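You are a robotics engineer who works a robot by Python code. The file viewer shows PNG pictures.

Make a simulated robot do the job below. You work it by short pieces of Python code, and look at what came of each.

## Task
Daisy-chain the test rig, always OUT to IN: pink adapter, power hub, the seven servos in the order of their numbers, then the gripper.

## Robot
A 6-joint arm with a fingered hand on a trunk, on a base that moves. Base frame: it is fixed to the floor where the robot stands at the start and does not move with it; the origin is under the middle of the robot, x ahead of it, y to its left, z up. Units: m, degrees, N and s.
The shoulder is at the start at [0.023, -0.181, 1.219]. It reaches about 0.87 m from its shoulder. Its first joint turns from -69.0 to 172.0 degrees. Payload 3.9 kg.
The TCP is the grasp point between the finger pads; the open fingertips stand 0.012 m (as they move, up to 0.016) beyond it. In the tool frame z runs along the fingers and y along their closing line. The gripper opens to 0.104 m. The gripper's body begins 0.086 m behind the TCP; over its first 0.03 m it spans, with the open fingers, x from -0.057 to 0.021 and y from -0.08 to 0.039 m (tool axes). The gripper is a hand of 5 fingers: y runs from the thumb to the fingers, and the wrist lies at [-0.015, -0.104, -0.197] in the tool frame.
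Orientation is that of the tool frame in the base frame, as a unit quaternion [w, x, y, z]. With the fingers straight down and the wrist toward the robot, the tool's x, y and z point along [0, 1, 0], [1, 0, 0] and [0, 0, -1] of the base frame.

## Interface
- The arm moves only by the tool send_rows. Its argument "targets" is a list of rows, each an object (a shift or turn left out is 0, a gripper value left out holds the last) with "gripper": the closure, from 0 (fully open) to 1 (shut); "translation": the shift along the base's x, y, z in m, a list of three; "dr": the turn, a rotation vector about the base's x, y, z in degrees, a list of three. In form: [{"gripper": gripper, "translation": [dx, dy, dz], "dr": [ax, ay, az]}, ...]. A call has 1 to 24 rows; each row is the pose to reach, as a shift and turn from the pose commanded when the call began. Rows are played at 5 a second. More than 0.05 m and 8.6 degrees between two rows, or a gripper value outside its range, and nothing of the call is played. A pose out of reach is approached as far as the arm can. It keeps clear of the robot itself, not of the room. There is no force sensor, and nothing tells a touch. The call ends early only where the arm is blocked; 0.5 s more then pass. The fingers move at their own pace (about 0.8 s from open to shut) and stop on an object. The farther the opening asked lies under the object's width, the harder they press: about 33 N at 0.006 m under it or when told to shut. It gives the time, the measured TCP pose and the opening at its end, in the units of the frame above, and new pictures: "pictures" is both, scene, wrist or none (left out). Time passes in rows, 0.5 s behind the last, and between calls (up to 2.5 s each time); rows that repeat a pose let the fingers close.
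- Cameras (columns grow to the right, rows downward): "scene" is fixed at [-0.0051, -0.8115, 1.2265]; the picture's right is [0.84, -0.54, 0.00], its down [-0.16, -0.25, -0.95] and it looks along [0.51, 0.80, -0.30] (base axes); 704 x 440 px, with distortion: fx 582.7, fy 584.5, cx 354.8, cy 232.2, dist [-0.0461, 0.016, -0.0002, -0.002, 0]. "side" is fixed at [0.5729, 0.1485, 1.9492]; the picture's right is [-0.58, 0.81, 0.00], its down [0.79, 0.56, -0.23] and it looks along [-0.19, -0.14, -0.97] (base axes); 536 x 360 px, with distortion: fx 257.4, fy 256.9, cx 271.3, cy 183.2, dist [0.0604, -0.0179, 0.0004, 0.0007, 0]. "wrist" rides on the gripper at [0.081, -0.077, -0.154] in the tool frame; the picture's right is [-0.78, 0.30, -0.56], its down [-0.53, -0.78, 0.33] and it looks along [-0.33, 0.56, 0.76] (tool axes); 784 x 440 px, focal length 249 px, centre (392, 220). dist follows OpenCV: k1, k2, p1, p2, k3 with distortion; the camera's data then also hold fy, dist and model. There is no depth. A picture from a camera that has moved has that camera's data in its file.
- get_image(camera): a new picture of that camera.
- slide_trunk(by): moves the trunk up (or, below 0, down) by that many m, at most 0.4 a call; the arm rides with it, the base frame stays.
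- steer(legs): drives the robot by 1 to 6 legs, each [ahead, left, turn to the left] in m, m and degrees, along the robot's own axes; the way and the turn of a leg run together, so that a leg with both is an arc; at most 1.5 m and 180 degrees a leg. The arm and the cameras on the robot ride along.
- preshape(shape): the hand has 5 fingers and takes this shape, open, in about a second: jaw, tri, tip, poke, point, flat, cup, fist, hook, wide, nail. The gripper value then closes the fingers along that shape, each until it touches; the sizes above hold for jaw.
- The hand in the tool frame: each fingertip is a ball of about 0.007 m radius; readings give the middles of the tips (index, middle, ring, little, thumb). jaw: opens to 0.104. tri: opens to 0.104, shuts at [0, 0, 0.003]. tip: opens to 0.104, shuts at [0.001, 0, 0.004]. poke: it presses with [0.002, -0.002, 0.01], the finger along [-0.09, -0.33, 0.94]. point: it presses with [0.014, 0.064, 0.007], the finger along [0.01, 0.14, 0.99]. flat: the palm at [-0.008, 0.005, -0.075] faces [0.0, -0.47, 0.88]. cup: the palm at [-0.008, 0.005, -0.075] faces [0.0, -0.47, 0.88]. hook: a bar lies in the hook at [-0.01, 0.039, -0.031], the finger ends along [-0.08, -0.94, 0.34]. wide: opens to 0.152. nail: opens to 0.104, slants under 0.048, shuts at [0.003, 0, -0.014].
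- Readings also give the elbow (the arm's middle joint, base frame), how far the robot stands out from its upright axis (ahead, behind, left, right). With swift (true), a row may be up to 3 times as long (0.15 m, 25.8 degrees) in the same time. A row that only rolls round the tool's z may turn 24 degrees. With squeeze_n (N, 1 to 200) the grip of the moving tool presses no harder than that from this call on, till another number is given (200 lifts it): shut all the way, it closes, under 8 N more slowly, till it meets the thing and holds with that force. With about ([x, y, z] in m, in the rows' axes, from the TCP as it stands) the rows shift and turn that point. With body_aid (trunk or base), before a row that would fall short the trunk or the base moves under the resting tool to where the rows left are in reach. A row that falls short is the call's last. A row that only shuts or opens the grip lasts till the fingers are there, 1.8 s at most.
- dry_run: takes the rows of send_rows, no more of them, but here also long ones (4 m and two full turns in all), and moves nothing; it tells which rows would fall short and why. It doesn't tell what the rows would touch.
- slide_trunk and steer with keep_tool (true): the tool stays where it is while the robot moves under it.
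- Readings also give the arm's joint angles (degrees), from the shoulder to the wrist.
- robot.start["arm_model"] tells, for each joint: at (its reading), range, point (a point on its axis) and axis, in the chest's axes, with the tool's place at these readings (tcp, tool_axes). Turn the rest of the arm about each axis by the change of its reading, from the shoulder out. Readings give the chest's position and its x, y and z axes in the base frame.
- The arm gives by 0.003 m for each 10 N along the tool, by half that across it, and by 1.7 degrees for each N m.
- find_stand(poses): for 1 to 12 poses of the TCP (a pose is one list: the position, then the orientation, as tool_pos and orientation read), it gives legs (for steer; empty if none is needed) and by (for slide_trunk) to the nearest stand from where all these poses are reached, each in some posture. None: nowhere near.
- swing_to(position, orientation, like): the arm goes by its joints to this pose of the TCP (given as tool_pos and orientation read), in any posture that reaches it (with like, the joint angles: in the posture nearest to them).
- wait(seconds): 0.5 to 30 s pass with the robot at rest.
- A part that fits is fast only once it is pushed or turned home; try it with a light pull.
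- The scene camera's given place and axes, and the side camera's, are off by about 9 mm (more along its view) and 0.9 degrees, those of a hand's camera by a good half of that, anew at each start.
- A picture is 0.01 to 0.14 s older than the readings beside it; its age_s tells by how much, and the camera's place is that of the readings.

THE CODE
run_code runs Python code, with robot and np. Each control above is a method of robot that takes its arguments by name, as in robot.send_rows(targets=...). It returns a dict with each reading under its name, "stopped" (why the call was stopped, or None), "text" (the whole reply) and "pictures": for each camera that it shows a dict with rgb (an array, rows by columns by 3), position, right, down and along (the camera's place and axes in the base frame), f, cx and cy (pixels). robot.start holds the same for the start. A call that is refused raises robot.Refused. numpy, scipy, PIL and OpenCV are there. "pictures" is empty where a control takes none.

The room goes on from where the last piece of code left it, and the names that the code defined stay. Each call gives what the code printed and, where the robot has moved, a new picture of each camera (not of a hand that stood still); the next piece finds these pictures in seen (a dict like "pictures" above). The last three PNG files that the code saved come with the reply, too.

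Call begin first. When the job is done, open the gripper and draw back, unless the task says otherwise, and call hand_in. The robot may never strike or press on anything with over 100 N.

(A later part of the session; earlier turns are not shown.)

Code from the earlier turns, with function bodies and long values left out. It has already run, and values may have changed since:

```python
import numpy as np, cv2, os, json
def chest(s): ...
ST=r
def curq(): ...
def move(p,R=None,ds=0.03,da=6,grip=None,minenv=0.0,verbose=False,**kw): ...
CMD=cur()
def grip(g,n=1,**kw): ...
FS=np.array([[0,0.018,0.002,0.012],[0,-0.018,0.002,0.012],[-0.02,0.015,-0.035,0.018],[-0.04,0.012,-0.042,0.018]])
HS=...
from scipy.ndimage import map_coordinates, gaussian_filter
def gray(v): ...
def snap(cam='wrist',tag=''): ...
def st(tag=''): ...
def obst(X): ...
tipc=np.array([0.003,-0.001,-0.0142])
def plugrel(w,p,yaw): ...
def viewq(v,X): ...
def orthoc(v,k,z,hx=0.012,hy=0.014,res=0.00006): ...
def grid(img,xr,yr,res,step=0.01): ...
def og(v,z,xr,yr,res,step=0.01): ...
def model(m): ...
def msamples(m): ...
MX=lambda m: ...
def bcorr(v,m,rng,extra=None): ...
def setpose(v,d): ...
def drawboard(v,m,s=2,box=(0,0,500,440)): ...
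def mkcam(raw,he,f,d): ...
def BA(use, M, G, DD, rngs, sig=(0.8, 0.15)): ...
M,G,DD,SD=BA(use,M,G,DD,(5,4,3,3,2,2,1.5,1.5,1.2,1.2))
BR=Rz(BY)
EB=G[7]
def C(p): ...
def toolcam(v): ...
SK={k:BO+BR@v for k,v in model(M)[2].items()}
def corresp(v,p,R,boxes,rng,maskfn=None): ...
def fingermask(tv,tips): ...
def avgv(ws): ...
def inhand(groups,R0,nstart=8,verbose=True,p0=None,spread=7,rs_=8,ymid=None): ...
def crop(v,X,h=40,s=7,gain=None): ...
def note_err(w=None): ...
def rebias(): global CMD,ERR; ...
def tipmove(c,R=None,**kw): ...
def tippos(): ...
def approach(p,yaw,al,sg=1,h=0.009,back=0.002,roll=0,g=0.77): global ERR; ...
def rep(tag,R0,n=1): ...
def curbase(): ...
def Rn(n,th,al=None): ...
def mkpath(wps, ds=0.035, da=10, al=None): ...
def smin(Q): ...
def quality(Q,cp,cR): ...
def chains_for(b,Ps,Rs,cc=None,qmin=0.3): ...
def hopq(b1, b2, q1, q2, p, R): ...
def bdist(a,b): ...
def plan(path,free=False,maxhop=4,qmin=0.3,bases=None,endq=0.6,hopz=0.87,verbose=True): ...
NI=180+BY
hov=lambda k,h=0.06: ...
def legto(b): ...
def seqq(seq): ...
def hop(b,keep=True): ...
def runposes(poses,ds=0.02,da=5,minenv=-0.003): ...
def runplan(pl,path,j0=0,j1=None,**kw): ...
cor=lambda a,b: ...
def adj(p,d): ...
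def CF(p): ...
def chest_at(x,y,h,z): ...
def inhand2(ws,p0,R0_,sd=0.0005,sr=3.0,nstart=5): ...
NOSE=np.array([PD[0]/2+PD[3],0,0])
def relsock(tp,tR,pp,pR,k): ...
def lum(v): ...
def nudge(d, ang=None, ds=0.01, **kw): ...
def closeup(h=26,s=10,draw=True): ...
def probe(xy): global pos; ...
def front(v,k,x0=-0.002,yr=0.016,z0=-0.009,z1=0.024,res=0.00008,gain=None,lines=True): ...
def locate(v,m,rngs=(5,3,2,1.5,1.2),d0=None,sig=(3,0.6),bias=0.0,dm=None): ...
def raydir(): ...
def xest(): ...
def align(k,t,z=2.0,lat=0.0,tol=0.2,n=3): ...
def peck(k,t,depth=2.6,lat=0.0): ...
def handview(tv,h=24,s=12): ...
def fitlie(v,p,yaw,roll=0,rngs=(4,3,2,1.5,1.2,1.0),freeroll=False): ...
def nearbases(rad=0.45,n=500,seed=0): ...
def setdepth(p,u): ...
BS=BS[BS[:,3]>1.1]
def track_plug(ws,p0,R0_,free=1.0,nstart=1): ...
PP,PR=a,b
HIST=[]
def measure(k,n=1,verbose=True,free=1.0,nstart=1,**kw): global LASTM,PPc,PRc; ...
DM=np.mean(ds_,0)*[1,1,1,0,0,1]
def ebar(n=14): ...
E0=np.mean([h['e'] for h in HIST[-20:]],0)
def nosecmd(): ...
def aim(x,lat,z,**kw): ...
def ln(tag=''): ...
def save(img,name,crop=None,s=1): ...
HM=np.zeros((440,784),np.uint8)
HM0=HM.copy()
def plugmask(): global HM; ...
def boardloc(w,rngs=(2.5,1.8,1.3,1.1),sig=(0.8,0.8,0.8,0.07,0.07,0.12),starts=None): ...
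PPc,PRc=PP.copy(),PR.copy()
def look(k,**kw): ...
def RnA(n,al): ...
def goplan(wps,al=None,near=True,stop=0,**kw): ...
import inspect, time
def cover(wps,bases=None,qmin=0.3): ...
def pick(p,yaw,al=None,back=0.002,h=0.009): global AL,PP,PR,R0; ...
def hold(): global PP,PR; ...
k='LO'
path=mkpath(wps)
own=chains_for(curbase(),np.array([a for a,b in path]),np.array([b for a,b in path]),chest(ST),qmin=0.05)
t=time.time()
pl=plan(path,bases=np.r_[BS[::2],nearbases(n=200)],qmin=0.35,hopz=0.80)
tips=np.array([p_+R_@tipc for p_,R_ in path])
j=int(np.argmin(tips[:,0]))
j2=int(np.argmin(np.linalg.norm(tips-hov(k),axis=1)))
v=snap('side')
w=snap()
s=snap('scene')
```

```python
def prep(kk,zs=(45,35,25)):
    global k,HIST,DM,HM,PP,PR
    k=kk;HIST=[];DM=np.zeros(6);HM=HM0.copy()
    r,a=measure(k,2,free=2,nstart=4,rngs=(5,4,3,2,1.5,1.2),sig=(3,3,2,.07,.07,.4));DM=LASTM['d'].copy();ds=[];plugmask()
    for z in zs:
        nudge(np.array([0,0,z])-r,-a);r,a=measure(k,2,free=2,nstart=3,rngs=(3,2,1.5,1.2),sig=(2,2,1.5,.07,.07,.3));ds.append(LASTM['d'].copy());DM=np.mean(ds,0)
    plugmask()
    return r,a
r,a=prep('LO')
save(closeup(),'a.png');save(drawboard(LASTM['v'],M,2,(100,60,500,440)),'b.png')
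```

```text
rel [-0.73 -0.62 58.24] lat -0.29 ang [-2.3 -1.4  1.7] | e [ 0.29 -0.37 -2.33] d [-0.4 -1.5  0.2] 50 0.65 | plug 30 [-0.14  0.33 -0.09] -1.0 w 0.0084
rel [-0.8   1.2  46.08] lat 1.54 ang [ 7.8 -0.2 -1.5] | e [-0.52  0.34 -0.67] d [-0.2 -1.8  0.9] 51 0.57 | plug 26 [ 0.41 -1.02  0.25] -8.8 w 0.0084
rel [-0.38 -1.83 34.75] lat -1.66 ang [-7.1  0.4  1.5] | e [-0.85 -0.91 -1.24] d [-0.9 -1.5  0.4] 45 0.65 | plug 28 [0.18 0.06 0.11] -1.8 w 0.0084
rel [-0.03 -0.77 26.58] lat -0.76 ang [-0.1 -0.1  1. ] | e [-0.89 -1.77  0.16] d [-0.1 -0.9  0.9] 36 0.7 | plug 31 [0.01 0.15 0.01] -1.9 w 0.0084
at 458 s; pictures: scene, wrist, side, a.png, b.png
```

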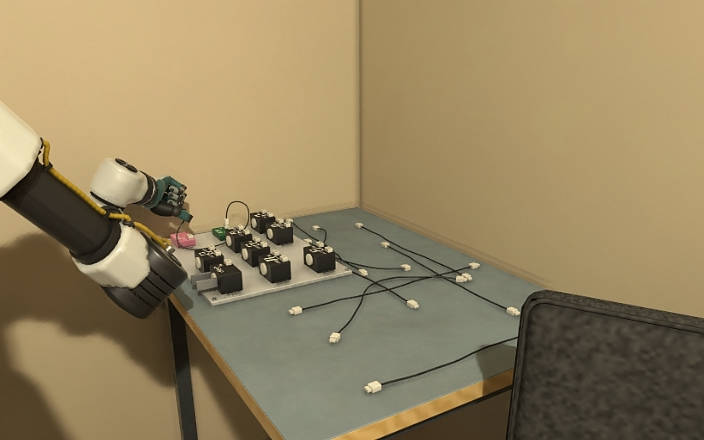

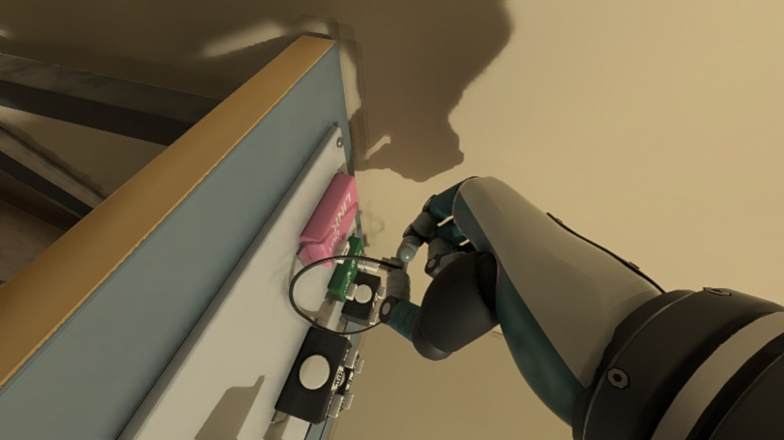

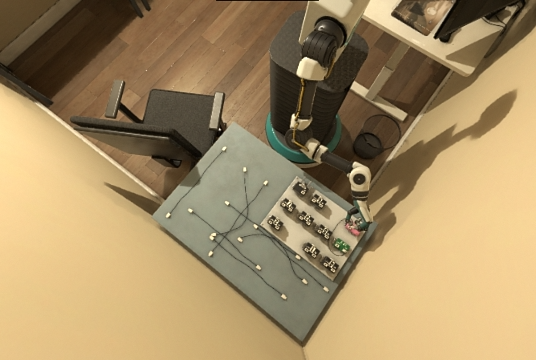

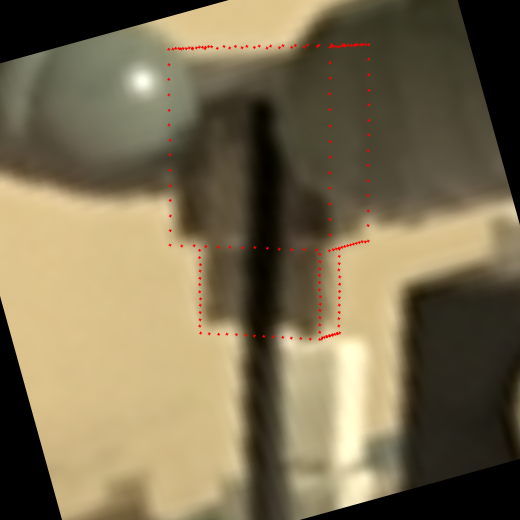

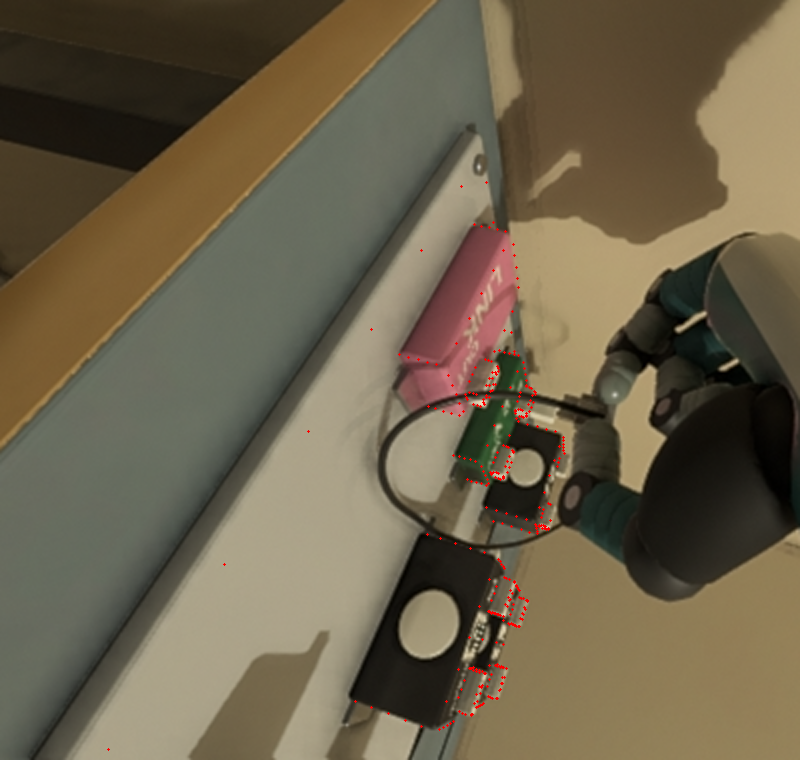

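```python
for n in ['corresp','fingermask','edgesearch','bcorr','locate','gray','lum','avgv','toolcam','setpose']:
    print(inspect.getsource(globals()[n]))
print(type(M),[ (k_,np.shape(v_)) for k_,v_ in M.items()] if isinstance(M,dict) else len(M),EB)
```

```text
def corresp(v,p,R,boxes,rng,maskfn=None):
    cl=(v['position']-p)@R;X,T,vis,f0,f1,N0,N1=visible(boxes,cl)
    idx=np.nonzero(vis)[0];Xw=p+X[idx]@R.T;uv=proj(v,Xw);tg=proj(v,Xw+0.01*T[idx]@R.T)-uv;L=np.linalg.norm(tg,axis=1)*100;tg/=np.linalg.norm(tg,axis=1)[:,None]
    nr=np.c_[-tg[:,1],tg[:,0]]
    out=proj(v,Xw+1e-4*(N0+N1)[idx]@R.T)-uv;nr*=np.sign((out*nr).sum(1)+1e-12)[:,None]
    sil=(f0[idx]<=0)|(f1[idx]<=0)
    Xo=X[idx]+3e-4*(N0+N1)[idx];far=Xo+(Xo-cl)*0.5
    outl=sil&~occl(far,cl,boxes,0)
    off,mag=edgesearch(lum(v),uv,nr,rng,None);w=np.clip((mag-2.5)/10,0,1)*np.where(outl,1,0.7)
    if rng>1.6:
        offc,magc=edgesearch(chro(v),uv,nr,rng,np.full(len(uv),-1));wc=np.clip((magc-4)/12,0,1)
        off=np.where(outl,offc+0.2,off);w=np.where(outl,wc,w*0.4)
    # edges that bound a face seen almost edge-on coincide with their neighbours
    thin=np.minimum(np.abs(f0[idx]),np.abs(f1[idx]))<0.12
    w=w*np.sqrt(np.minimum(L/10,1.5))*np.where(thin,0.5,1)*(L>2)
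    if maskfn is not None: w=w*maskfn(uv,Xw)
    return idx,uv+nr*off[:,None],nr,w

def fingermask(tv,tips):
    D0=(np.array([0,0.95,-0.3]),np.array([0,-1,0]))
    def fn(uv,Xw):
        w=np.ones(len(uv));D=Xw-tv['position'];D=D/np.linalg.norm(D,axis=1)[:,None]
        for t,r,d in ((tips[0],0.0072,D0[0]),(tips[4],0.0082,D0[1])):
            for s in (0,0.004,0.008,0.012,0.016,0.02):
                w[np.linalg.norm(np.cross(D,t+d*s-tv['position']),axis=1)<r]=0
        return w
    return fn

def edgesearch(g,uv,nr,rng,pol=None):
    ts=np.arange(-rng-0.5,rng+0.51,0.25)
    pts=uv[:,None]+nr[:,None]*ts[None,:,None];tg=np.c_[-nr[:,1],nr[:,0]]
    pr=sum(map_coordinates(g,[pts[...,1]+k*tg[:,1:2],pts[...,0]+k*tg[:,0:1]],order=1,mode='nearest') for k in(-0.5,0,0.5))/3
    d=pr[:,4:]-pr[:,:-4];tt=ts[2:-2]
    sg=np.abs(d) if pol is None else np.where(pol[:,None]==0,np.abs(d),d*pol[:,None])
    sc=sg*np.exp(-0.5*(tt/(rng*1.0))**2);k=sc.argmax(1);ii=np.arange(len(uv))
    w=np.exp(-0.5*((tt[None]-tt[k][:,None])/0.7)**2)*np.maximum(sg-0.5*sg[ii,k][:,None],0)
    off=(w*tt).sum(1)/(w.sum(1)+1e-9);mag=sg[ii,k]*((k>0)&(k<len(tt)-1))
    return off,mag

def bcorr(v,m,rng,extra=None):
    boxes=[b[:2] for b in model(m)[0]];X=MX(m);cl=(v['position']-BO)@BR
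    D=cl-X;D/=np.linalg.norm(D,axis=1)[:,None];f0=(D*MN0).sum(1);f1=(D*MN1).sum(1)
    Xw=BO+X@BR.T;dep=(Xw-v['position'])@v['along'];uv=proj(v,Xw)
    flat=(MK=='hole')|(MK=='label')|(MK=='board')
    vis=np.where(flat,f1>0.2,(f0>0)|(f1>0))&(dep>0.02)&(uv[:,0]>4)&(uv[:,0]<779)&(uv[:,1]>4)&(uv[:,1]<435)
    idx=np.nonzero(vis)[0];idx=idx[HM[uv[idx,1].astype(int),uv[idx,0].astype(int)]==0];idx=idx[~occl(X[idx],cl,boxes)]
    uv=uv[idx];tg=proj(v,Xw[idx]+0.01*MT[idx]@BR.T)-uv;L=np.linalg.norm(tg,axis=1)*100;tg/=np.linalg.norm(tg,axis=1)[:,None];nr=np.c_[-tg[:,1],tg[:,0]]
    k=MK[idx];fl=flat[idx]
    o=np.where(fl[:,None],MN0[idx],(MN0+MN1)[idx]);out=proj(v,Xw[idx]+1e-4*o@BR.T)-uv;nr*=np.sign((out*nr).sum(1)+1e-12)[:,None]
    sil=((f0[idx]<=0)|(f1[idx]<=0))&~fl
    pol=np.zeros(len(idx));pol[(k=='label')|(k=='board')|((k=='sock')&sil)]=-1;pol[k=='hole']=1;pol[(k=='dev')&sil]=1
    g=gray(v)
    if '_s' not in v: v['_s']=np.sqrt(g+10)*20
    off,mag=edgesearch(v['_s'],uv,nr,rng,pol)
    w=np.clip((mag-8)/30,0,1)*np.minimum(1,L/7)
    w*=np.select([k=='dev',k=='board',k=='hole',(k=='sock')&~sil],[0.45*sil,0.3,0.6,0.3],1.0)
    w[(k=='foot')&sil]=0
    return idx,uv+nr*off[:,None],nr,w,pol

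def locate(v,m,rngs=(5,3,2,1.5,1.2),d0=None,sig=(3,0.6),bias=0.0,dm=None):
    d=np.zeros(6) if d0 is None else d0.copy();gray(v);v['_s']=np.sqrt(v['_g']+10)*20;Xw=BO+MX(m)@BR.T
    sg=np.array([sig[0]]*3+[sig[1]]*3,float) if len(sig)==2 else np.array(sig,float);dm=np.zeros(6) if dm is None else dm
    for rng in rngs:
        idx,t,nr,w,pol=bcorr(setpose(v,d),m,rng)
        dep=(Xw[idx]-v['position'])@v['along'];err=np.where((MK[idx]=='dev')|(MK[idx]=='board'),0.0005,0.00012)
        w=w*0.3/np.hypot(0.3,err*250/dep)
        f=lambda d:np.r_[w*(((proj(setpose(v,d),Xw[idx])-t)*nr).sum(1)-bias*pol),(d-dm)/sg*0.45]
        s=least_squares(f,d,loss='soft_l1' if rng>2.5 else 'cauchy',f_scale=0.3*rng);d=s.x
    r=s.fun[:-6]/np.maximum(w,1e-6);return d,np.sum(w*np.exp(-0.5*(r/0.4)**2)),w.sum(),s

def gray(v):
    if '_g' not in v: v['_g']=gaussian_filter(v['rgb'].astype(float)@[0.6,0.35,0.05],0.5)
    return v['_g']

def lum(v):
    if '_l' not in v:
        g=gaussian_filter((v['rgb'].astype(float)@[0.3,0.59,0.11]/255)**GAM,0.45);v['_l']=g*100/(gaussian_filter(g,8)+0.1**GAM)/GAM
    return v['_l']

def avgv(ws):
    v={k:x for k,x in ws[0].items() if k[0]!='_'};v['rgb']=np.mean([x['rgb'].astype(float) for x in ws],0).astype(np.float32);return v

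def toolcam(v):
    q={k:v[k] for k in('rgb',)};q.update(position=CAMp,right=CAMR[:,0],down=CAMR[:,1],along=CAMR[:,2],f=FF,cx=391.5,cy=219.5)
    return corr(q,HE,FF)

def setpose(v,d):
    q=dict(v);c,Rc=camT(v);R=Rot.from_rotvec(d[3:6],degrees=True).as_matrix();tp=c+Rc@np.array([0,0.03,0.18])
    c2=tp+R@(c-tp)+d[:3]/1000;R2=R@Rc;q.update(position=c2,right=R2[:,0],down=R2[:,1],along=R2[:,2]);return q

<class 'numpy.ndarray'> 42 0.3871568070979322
at 458 s; pictures: none, as the robot has not moved
```

```python
def cablemask(v):
    if '_c' not in v:
        g=gaussian_filter(v['rgb'].astype(np.float32).mean(2),0.5);cl=cv2.morphologyEx(g,cv2.MORPH_CLOSE,cv2.getStructuringElement(cv2.MORPH_ELLIPSE,(9,9)))
        m=((cl-g)>0.45*cl)&(g<38)&(cl>35)
        n,lab,stt,_=cv2.connectedComponentsWithStats(m.astype(np.uint8));big=np.hypot(stt[:,2],stt[:,3])>13;big[0]=False
        v['_c']=cv2.dilate(big[lab].astype(np.uint8),cv2.getStructuringElement(cv2.MORPH_ELLIPSE,(5,5)))
    return v['_c']
fingermask0=globals().get('fingermask0',fingermask)
def fingermask(tv,tips):
    f0=fingermask0(tv,tips);cm=cablemask(tv)
    return lambda uv,Xw:f0(uv,Xw)*(1-cm[np.clip(np.round(uv[:,1]).astype(int),0,439),np.clip(np.round(uv[:,0]).astype(int),0,783)])
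bcorr0=globals().get('bcorr0',bcorr);gray0=globals().get('gray0',gray)
def gray(v):
    cablemask(v);return gray0(v)
def bcorr(v,m,rng,extra=None):
    idx,t,nr,w,pol=bcorr0(v,m,rng);cm=cablemask(v)
    return idx,t,nr,w*(1-cm[np.clip(np.round(t[:,1]).astype(int),0,439),np.clip(np.round(t[:,0]).astype(int),0,783)]),pol
w=snap();cm=cablemask(w);im=w['rgb'].copy();im[cm>0,2]=200
save(im,'a.png',(270,170,470,370),4)
r,a=measure(k,3,free=2,nstart=3);save(closeup(),'b.png')
```

```text
rel [-0.11 -0.92 26.36] lat -0.87 ang [-0.5  0.1  1. ] | e [-0.94 -1.82  0.19] d [-0.1 -0.9  1. ] 31 0.73 | plug 28 [0.23 0.13 0.15] -1.5 w 0.0084
at 458 s; pictures: a.png, b.png
```

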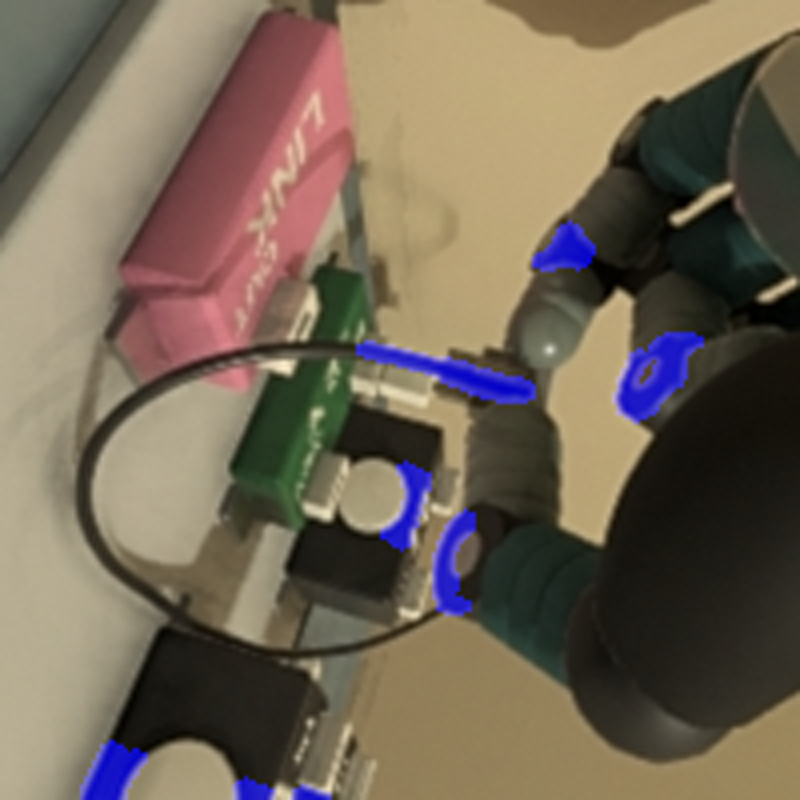

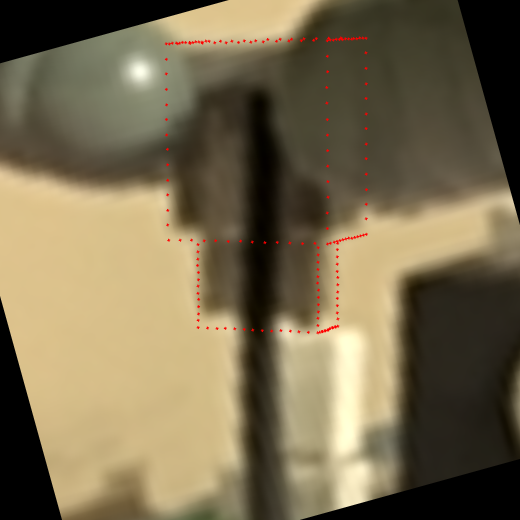

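```python
def down(zs=(15,8,3),x0=-0.5,upd_=True):
    global E0,PP,PR
    r,a=LASTM['r'],LASTM['a']
    for z in zs:
        E0=np.mean([h['e'] for h in HIST[-6:]],0)
        nudge(np.array([x0,x0*LASTM['tn'],z])-nosecmd(),-np.clip(a,-2,2)*0.7)
        r,a=measure(k,2,free=1.5,nstart=2)
    E0=np.mean([h['e'] for h in HIST[-6:]],0);print('E0',np.round(E0,2))
PP,PR=PPc,PRc
down()
save(np.hstack([closeup(),closeup(draw=False)]),'a.png');save(front(LASTM['v'],k),'b.png')
```

```text
rel [-2.01 -1.8  16.4 ] lat -0.96 ang [ 0.7 -0.4  0.9] | e [-2.12 -2.58  0.37] d [-0.  -1.   0.2] 17 0.99 | plug 25 [-0.22 -0.04 -0.14] -0.6 w 0.0084
rel [-0.27 -0.81  7.98] lat -0.70 ang [-0.5  0.   0.4] | e [-0.6  -1.72 -0.66] d [-0.6 -0.3  1.8] 19 0.76 | plug 25 [-0.25  0.09 -0.16] 0.1 w 0.0084
rel [ 0.22 -0.33  1.91] lat -0.41 ang [ 3.8  0.1 -0.3] | e [-0.19 -1.97 -0.64] d [-0.3 -1.7  0.2] 19 0.61 | plug 22 [ 0.39 -0.45  0.25] -4.2 w 0.0084
E0 [-0.93 -1.8  -0.3 ]
at 460 s; pictures: scene, wrist, side, a.png, b.png
```

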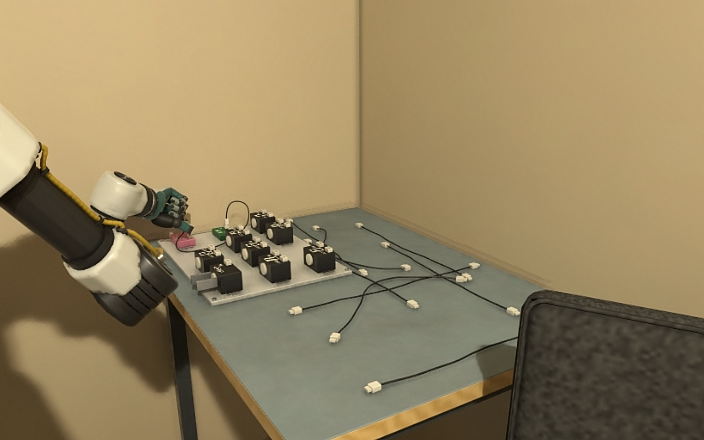

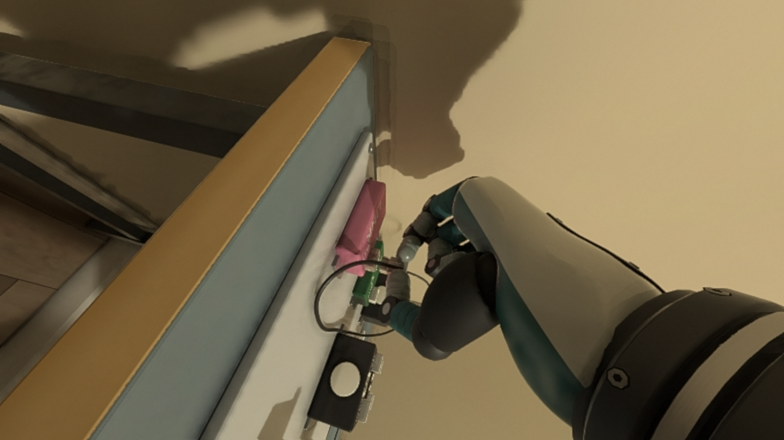

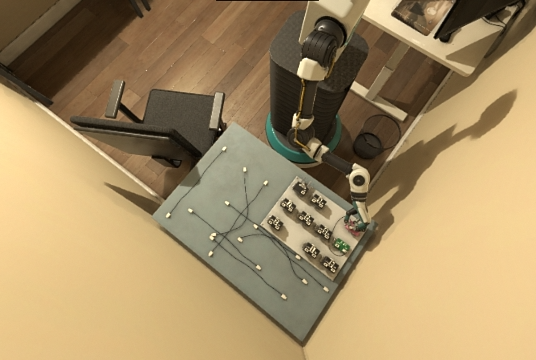

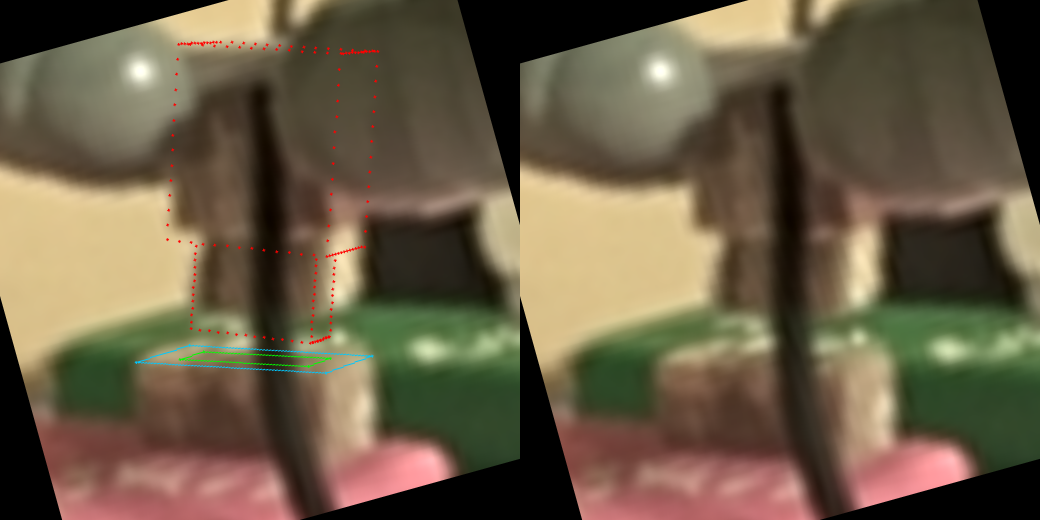

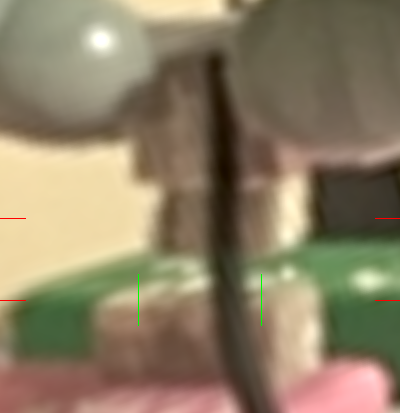

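```python
def ln(tag='',n=1,free=0.3):
    measure(k,n,False,free=free);m=LASTM;nc=nosecmd();lag=m['e']-E0
    print(tag,'aim',np.round(nc,1),'x %.2f lat %.2f z %.2f'%(m['r'][0],m['lat'],m['r'][2]),'lag',np.round(lag,1),'plug',np.round(m['x'][:3],2),np.round(m['x'][5],1),'w',ST['grip_width']);return m['r'][2],lag[2]
def aim(x,lat,z,**kw):
    # uses the fixed in-hand pose, so that tracker noise does not move the arm
    tn=LASTM['tn'];p,R=CMD;nc=(p+R@(PP+PR@NOSE)-SK[k])@BR*1000+E0
    move(p+BR@(np.array([x,x*tn+lat,z])-nc)/1000,R,ds=0.01,da=2.5,minenv=-0.02,**kw)
def enter(xs=(-0.5,-1.1,0.1,-0.5,-1.6,0.7,-0.8,-0.2),lats=(0,0,0,0.35,0,0,-0.35,0),zc=-1.5,zin=-1.25):
    global AIM
    c=np.zeros(2)
    aim(xs[0],0,1.8);ln('air');c[1]-=0.5*LASTM['lat']
    for x,l in zip(xs,lats):
        for rep_ in range(2):
            AIM=np.array([x+c[0],l+c[1],zc]);aim(*AIM);z,lag=ln('try %.1f %.1f'%(x,l))
            if z<zin and lag<0.7 or z<zin-0.4:
                z,lag=ln('  again',2)
                if z<zin: return True
            e=np.array([x-LASTM['r'][0],l-LASTM['lat']]);c=np.clip(c+np.clip(e,-0.8,0.8)*[0.4,0.7],-1.3,1.3)
            if abs(e[1])<0.25 and abs(e[0])<0.5: break
        if ST['grip_width']<0.006 or np.abs(LASTM['x'][:3]).max()>1.5: print('slipping');break
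    return False
print(enter(xs=(-0.5,-1.1,0.1,-0.5),lats=(0,0,0,0.3)))
save(np.hstack([closeup(),closeup(draw=False)]),'a.png')
```

```text
air aim [-0.5 -0.1  1.7] x 0.59 lat -1.20 z 1.35 lag [ 1.1 -0.8 -0.4] plug [0.1  0.07 0.06] -0.0 w 0.0084
try -0.5 0.0 aim [-0.5  0.2 -1.1] x -0.01 lat 0.04 z -0.51 lag [ 0.5 -0.1  0.6] plug [-0.34 -0.18 -0.21] 0.1 w 0.0085
try -1.1 0.0 aim [-1.3 -1.  -1.2] x -1.54 lat 0.23 z -1.00 lag [-0.2  0.6  0.2] plug [-0.32 -1.04 -0.2 ] 0.1 w 0.0071
try 0.1 0.0 aim [ 0.1 -0.2 -1.1] x -0.45 lat -0.04 z -0.61 lag [-0.5 -0.   0.5] plug [-0.37 -0.64 -0.23] 0.0 w 0.007
try 0.1 0.0 aim [ 0.3 -0.  -1. ] x -0.42 lat -0.02 z -0.55 lag [-0.7 -0.1  0.5] plug [-0.4  -0.59 -0.25] 0.0 w 0.007
try -0.5 0.3 aim [-0.1  0.2 -1. ] x -0.27 lat 0.02 z -0.44 lag [-0.2 -0.3  0.6] plug [-0.42 -0.52 -0.26] 0.0 w 0.007
try -0.5 0.3 aim [-0.2  0.3 -1. ] x -0.25 lat 0.01 z -0.42 lag [-0.  -0.4  0.6] plug [-0.42 -0.55 -0.26] 0.0 w 0.007
False
at 463 s; pictures: scene, wrist, side, a.png
```

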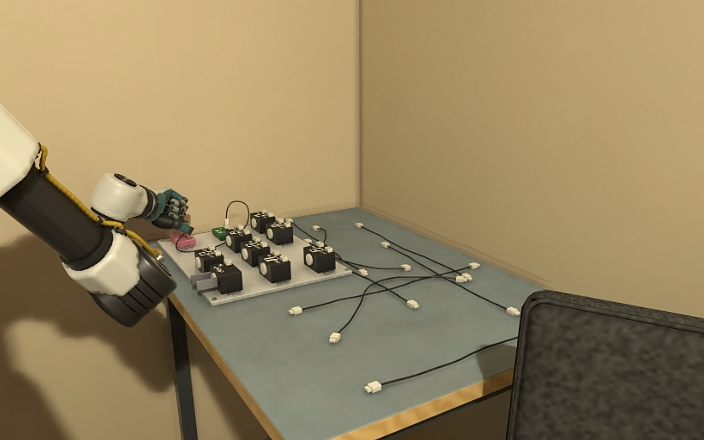

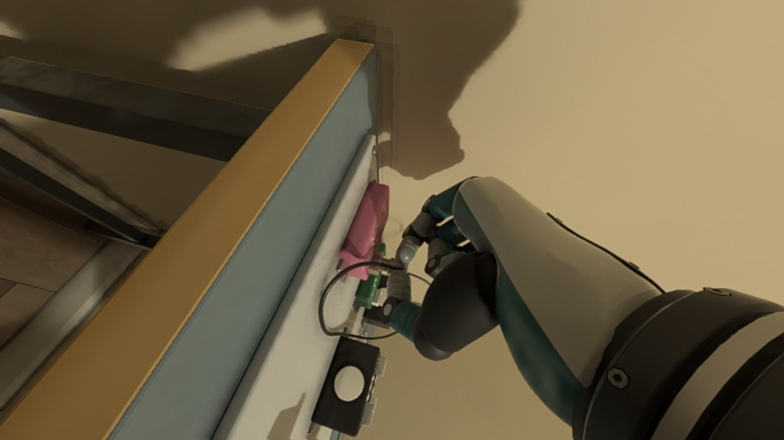

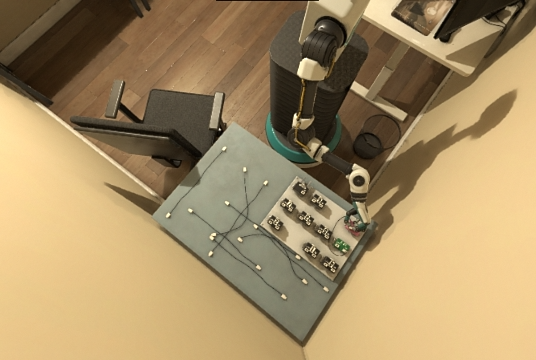

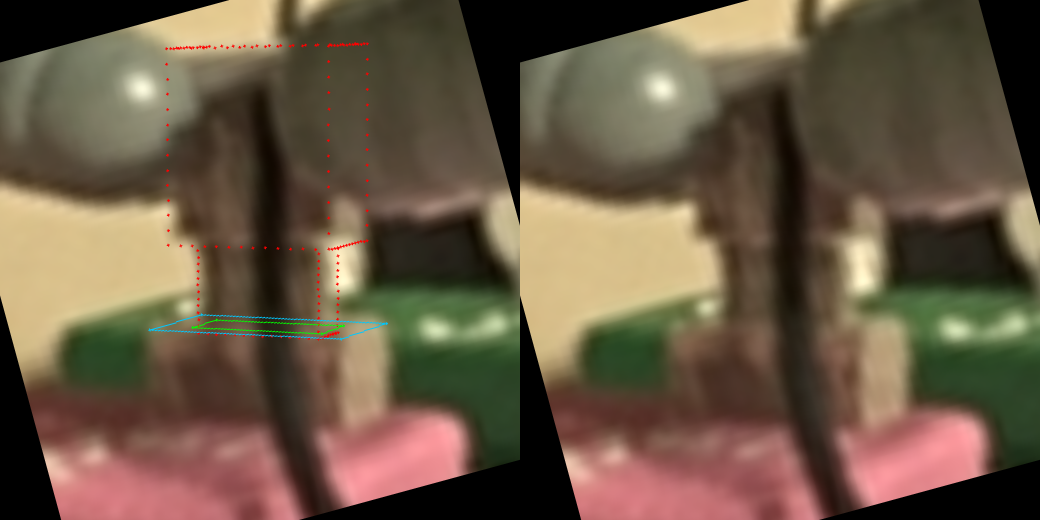

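```python
st();print(enter(xs=(-1.5,-1.9,-1.2,-2.4),lats=(0,0,0,0),zc=-1.8));st()
save(np.hstack([closeup(),closeup(draw=False)]),'a.png')
```

```text
dp [-1.2 -1.5  0.4] w 0.007 [0.0043, 0.0103, -0.0135] [0.0022, -0.0122, -0.0152]
air aim [-1.5 -0.5  1.5] x -0.96 lat 0.16 z 1.67 lag [0.5 0.3 0.2] plug [0.25 0.06 0.15] -0.2 w 0.0067
try -1.5 0.0 aim [-1.5 -0.3 -1.5] x -2.17 lat 1.20 z -0.35 lag [-0.7  0.6  1.2] plug [-0.22  0.36 -0.14] -0.2 w 0.0066
try -1.5 0.0 aim [-1.2 -0.6 -1.5] x -2.06 lat 1.23 z -0.25 lag [-0.9  1.   1.2] plug [-0.28  0.43 -0.17] -0.4 w 0.0047
slipping
False
 dp [-1.9 -0.3  0.6] w 0.0047 [0.0041, 0.0073, -0.0132] [0.0015, -0.0121, -0.0141]
at 465 s; pictures: scene, wrist, side, a.png
```

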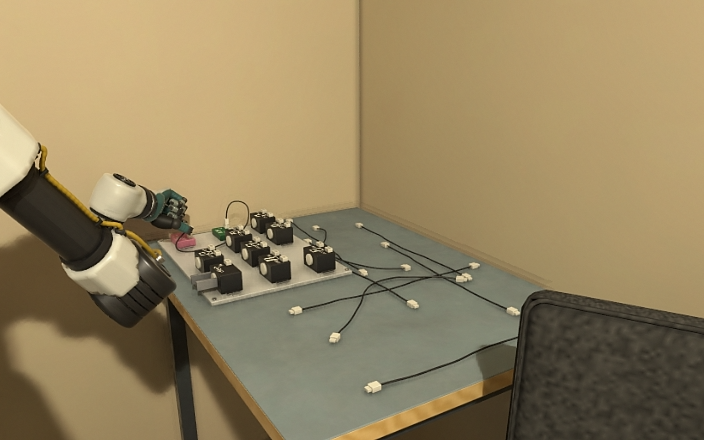

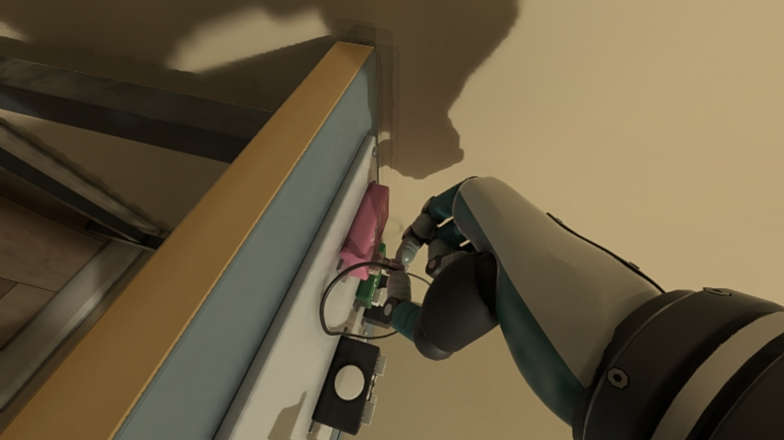

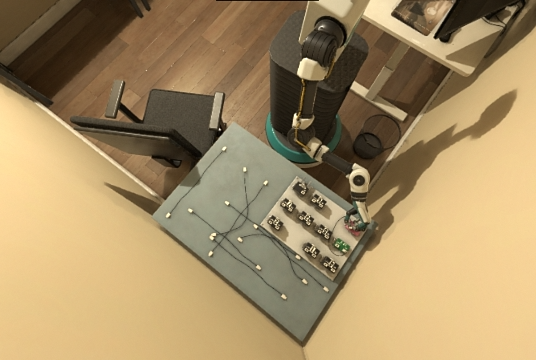

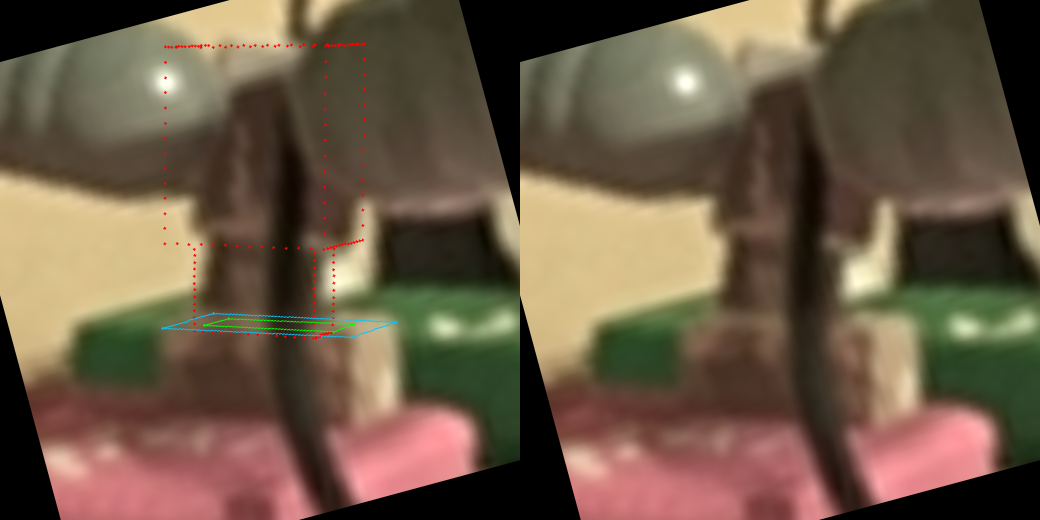

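```python
print(ST['fingertips'])
move(CMD[0]+[0,0,0.012],ds=0.006,minenv=-0.02,grip=1.0,squeeze_n=6);st('up')
tp=tippos()
for n_ in (90,120,150,178):
    path=mkpath([[*tp,NI,90],[.33,.35,.87,NI,70],[.335,.32,.85,n_,35],[.335,.32,.82,n_,32]])
    own=chains_for(curbase(),np.array([a for a,b in path]),np.array([b for a,b in path]),chest(ST),qmin=0.05)
    print(n_,len(path),[(c['j0'],c['j1'],np.round(c['u'],1)) for c in own if c['j0']==0 and np.abs(c['Q'][0]-curq()).max()<15])
save(crop(C(snap()),tippos(),26,10)[0],'a.png')
```

```text
[[0.0041, 0.0073, -0.0132], [-0.0092, -0.0018, -0.0591], [-0.025, -0.0047, -0.0655], [-0.0364, -0.0061, -0.0694], [0.0015, -0.0121, -0.0141]]
up dp [-1.1 -0.8  1.1] w 0.0027 [0.004, 0.0066, -0.015] [0.0021, -0.0125, -0.0121]
90 14 [(np.int64(0), np.int64(13), array([1.3, 1.3, 1. , 1.2, 1.3, 1.3, 1.3, 1.3, 1.3, 1.3, 1.2, 1. , 0.9, 1.3]))]
120 11 [(np.int64(0), np.int64(10), array([1.3, 1.3, 1. , 1.1, 1.1, 1.1, 1.1, 1.1, 1. , 0.9, 1.1]))]
150 9 [(np.int64(0), np.int64(5), array([1.3, 1.3, 1. , 0.9, 0.8, 0.5]))]
178 8 [(np.int64(0), np.int64(3), array([1.3, 1.3, 1. , 0.5]))]
at 466 s; pictures: scene, wrist, side, a.png
```

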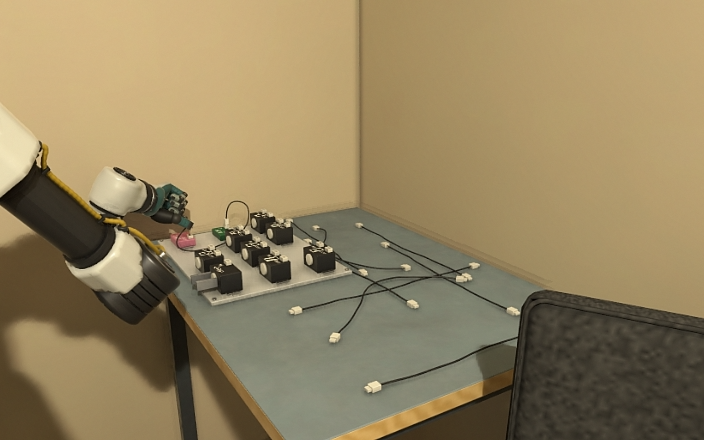

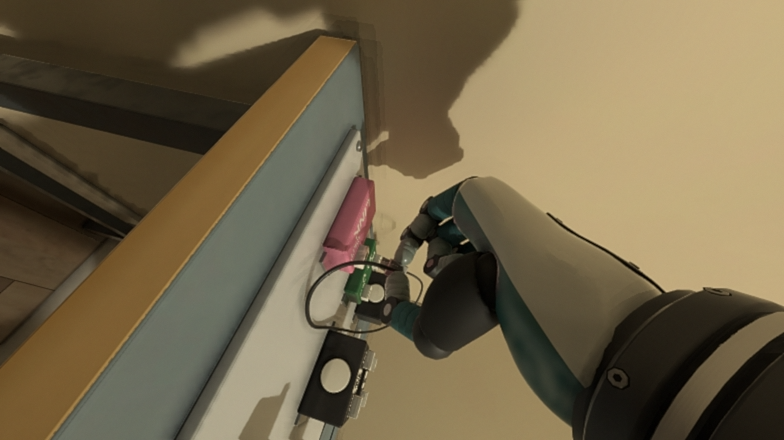

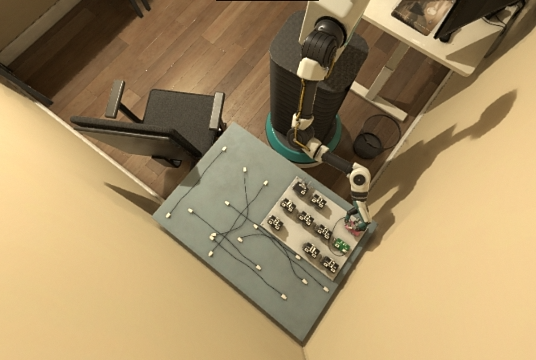

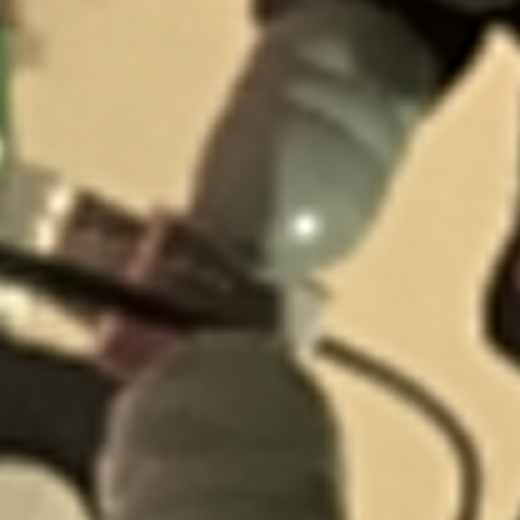

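```python
tp=tippos();ZB=0.8067
path=mkpath([[*tp,NI,90],[.332,.35,.862,160,65],[.338,.322,.84,105,35],[.338,.322,.826,105,32]])
runposes(path[1:],ds=0.025,da=8);st('over')
w=snap();save(crop(C(w),tippos(),40,7)[0],'a.png');print(FS)
```

```text
over dp [-2.  -1.7  0.1] w 0.0026 [0.004, 0.0066, -0.015] [0.0021, -0.0125, -0.0121]
[[ 0.     0.018  0.002  0.012]
 [ 0.    -0.018  0.002  0.012]
 [-0.02   0.015 -0.035  0.018]
 [-0.04   0.012 -0.042  0.018]]
at 471 s; pictures: scene, wrist, side, a.png
```

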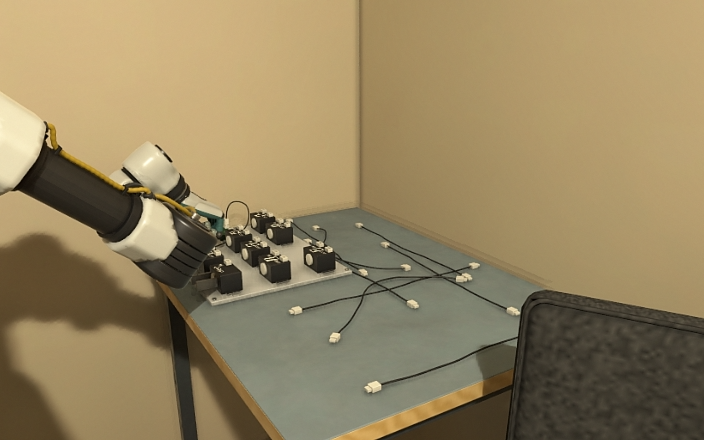

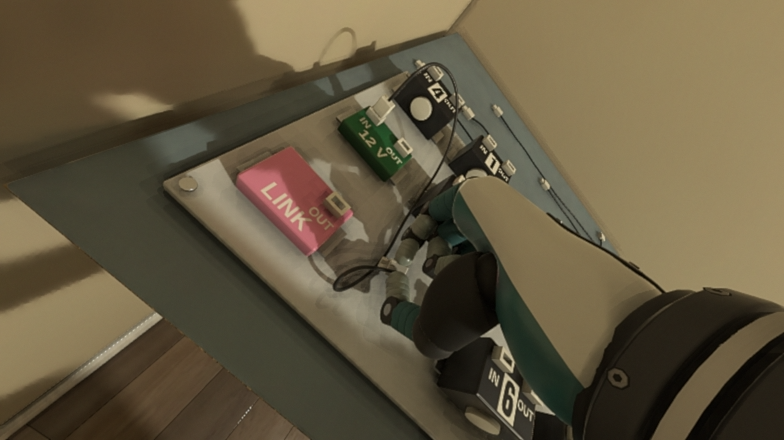

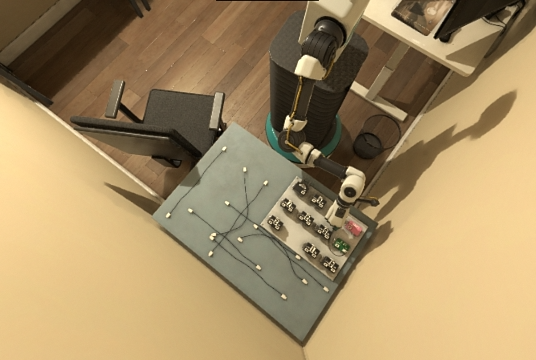

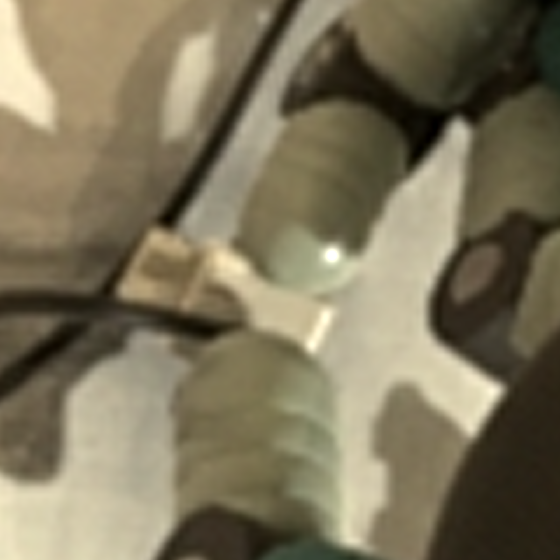

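```python
HS2=np.r_[HS,[[-0.02,0.015,-0.04,0.014],[-0.04,0.01,-0.047,0.014],[0.003,0.03,-0.035,0.011],[0.002,-0.038,-0.03,0.012]]]
def handclr(tip,n,th,al=None):
    R=Rn(n,th,al);p=np.array(tip)-R@tipc;d=obst(p+HS2[:,:3]@R.T)-HS2[:,3];return d.min(),int(d.argmin())
for x,y in ((.33,.30),(.34,.30),(.345,.295),(.335,.31)):
    print(x,y,[(n_,th,round(handclr([x,y,ZB+0.008],n_,th)[0]*1000)) for n_ in (90,110,130) for th in (20,32,45)])
for n_ in (70,90,120,150,180):
    print('anvil LO',n_,[(a_,round(handclr(SK['LO']+[0,0,0.004],n_,0,a_)[0]*1000),handclr(SK['LO']+[0,0,0.004],n_,0,a_)[1]) for a_ in (0,32,40,45,50)])
```

```text
0.33 0.3 [(90, 20, -7), (90, 32, 2), (90, 45, 10), (110, 20, -1), (110, 32, 10), (110, 45, 10), (130, 20, -1), (130, 32, 8), (130, 45, 10)]
0.34 0.3 [(90, 20, 0), (90, 32, 7), (90, 45, 10), (110, 20, -1), (110, 32, 10), (110, 45, 10), (130, 20, -10), (130, 32, 0), (130, 45, 8)]
0.345 0.295 [(90, 20, -4), (90, 32, 6), (90, 45, 6), (110, 20, -3), (110, 32, 8), (110, 45, 9), (130, 20, -8), (130, 32, -3), (130, 45, 3)]
0.335 0.31 [(90, 20, 3), (90, 32, 10), (90, 45, 10), (110, 20, 6), (110, 32, 10), (110, 45, 10), (130, 20, -6), (130, 32, 4), (130, 45, 10)]
anvil LO 70 [(0, -29, 0), (32, 5, 11), (40, 5, 11), (45, 4, 11), (50, 1, 9)]
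anvil LO 90 [(0, -8, 0), (32, 5, 8), (40, 3, 8), (45, 2, 8), (50, 1, 9)]
anvil LO 120 [(0, 6, 11), (32, -3, 6), (40, -5, 6), (45, -5, 6), (50, -5, 6)]
anvil LO 150 [(0, 10, 11), (32, 0, 9), (40, -7, 4), (45, -14, 4), (50, -20, 4)]
anvil LO 180 [(0, 12, 10), (32, -1, 9), (40, -5, 6), (45, -10, 6), (50, -16, 6)]
at 471 s; pictures: none, as the robot has not moved
```

```python
tp=tippos()
path=mkpath([[*tp,105,32],[.322,.305,.835,108,36],[.338,.301,.826,108,34]])
runposes(path[1:],ds=0.015,da=8)
tipmove([.338,.301,ZB+0.0105],ds=0.004,minenv=-0.02);st('down')
w=snap();a1=crop(C(w),tippos(),40,6)[0]
grip(0.76,4);move(CMD[0]+[0,0,0.022],ds=0.008,minenv=-0.03)
w=snap();save(np.hstack([a1,crop(C(w),[.338,.301,ZB+0.004],40,6)[0]]),'a.png')
for k_ in SK:
    if k_!='HI': print(k_,[(n_,round(handclr(SK[k_]+[0,0,0.004],n_,0,48)[0]*1000),round(handclr(SK[k_]+[0,0,0.004],n_,0,0)[0]*1000)) for n_ in (70,90,110,135,160,180)])
```

```text
down dp [-0.2 -1.3  4.4] w 0.0045 [0.0049, 0.0078, -0.0143] [0.0014, -0.0124, -0.0138]
1I [(70, -12, 6), (90, -8, 6), (110, 0, 6), (135, 0, 6), (160, 0, 6), (180, 1, 6)]
1O [(70, 2, 6), (90, 1, 6), (110, 5, 6), (135, 13, 11), (160, 12, 12), (180, 6, 12)]
2I [(70, -12, 6), (90, -7, 6), (110, 0, 6), (135, 0, 6), (160, 0, 6), (180, 1, 6)]
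2O [(70, 2, 6), (90, 1, 6), (110, 5, 6), (135, 14, 11), (160, 12, 12), (180, 6, 12)]
3I [(70, -12, 6), (90, -7, 6), (110, 0, 6), (135, 0, 6), (160, 0, 6), (180, 1, 6)]
3O [(70, -21, 6), (90, -9, 6), (110, -1, 6), (135, -4, 12), (160, 2, 9), (180, 5, 8)]
4I [(70, -12, -61), (90, -9, -40), (110, 0, -9), (135, 0, 6), (160, 0, 6), (180, 1, 6)]
4O [(70, -20, -25), (90, -9, -4), (110, -1, 6), (135, 6, 10), (160, 3, 10), (180, 5, 9)]
5I [(70, -12, 6), (90, -8, 6), (110, 0, 6), (135, -13, 6), (160, -14, 6), (180, -9, 6)]
5O [(70, -21, 6), (90, -9, 6), (110, -1, 6), (135, 4, 11), (160, -14, 9), (180, -14, 8)]
6I [(70, -12, 6), (90, -6, 6), (110, 0, 6), (135, -13, 6), (160, -14, 6), (180, -10, 6)]
6O [(70, -22, 6), (90, -12, 6), (110, -2, 6), (135, -4, 12), (160, -14, 8), (180, -14, 8)]
7I [(70, -12, 6), (90, -7, 6), (110, 0, 6), (135, -13, 6), (160, -14, 6), (180, -9, 6)]
7O [(70, 2, 6), (90, 1, 6), (110, 6, 6), (135, 5, 12), (160, -14, 12), (180, -14, 12)]
HO [(70, -32, -27), (90, -24, -6), (110, -22, 4), (135, -13, 8), (160, -24, -5), (180, -24, -11)]
LO [(70, 3, -29), (90, 2, -8), (110, 1, 7), (135, -12, 8), (160, -14, 12), (180, -14, 12)]
GI [(70, -12, 6), (90, -8, 6), (110, 0, 6), (135, -13, 6), (160, -14, 6), (180, -10, 6)]
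at 476 s; pictures: scene, wrist, side, a.png
```

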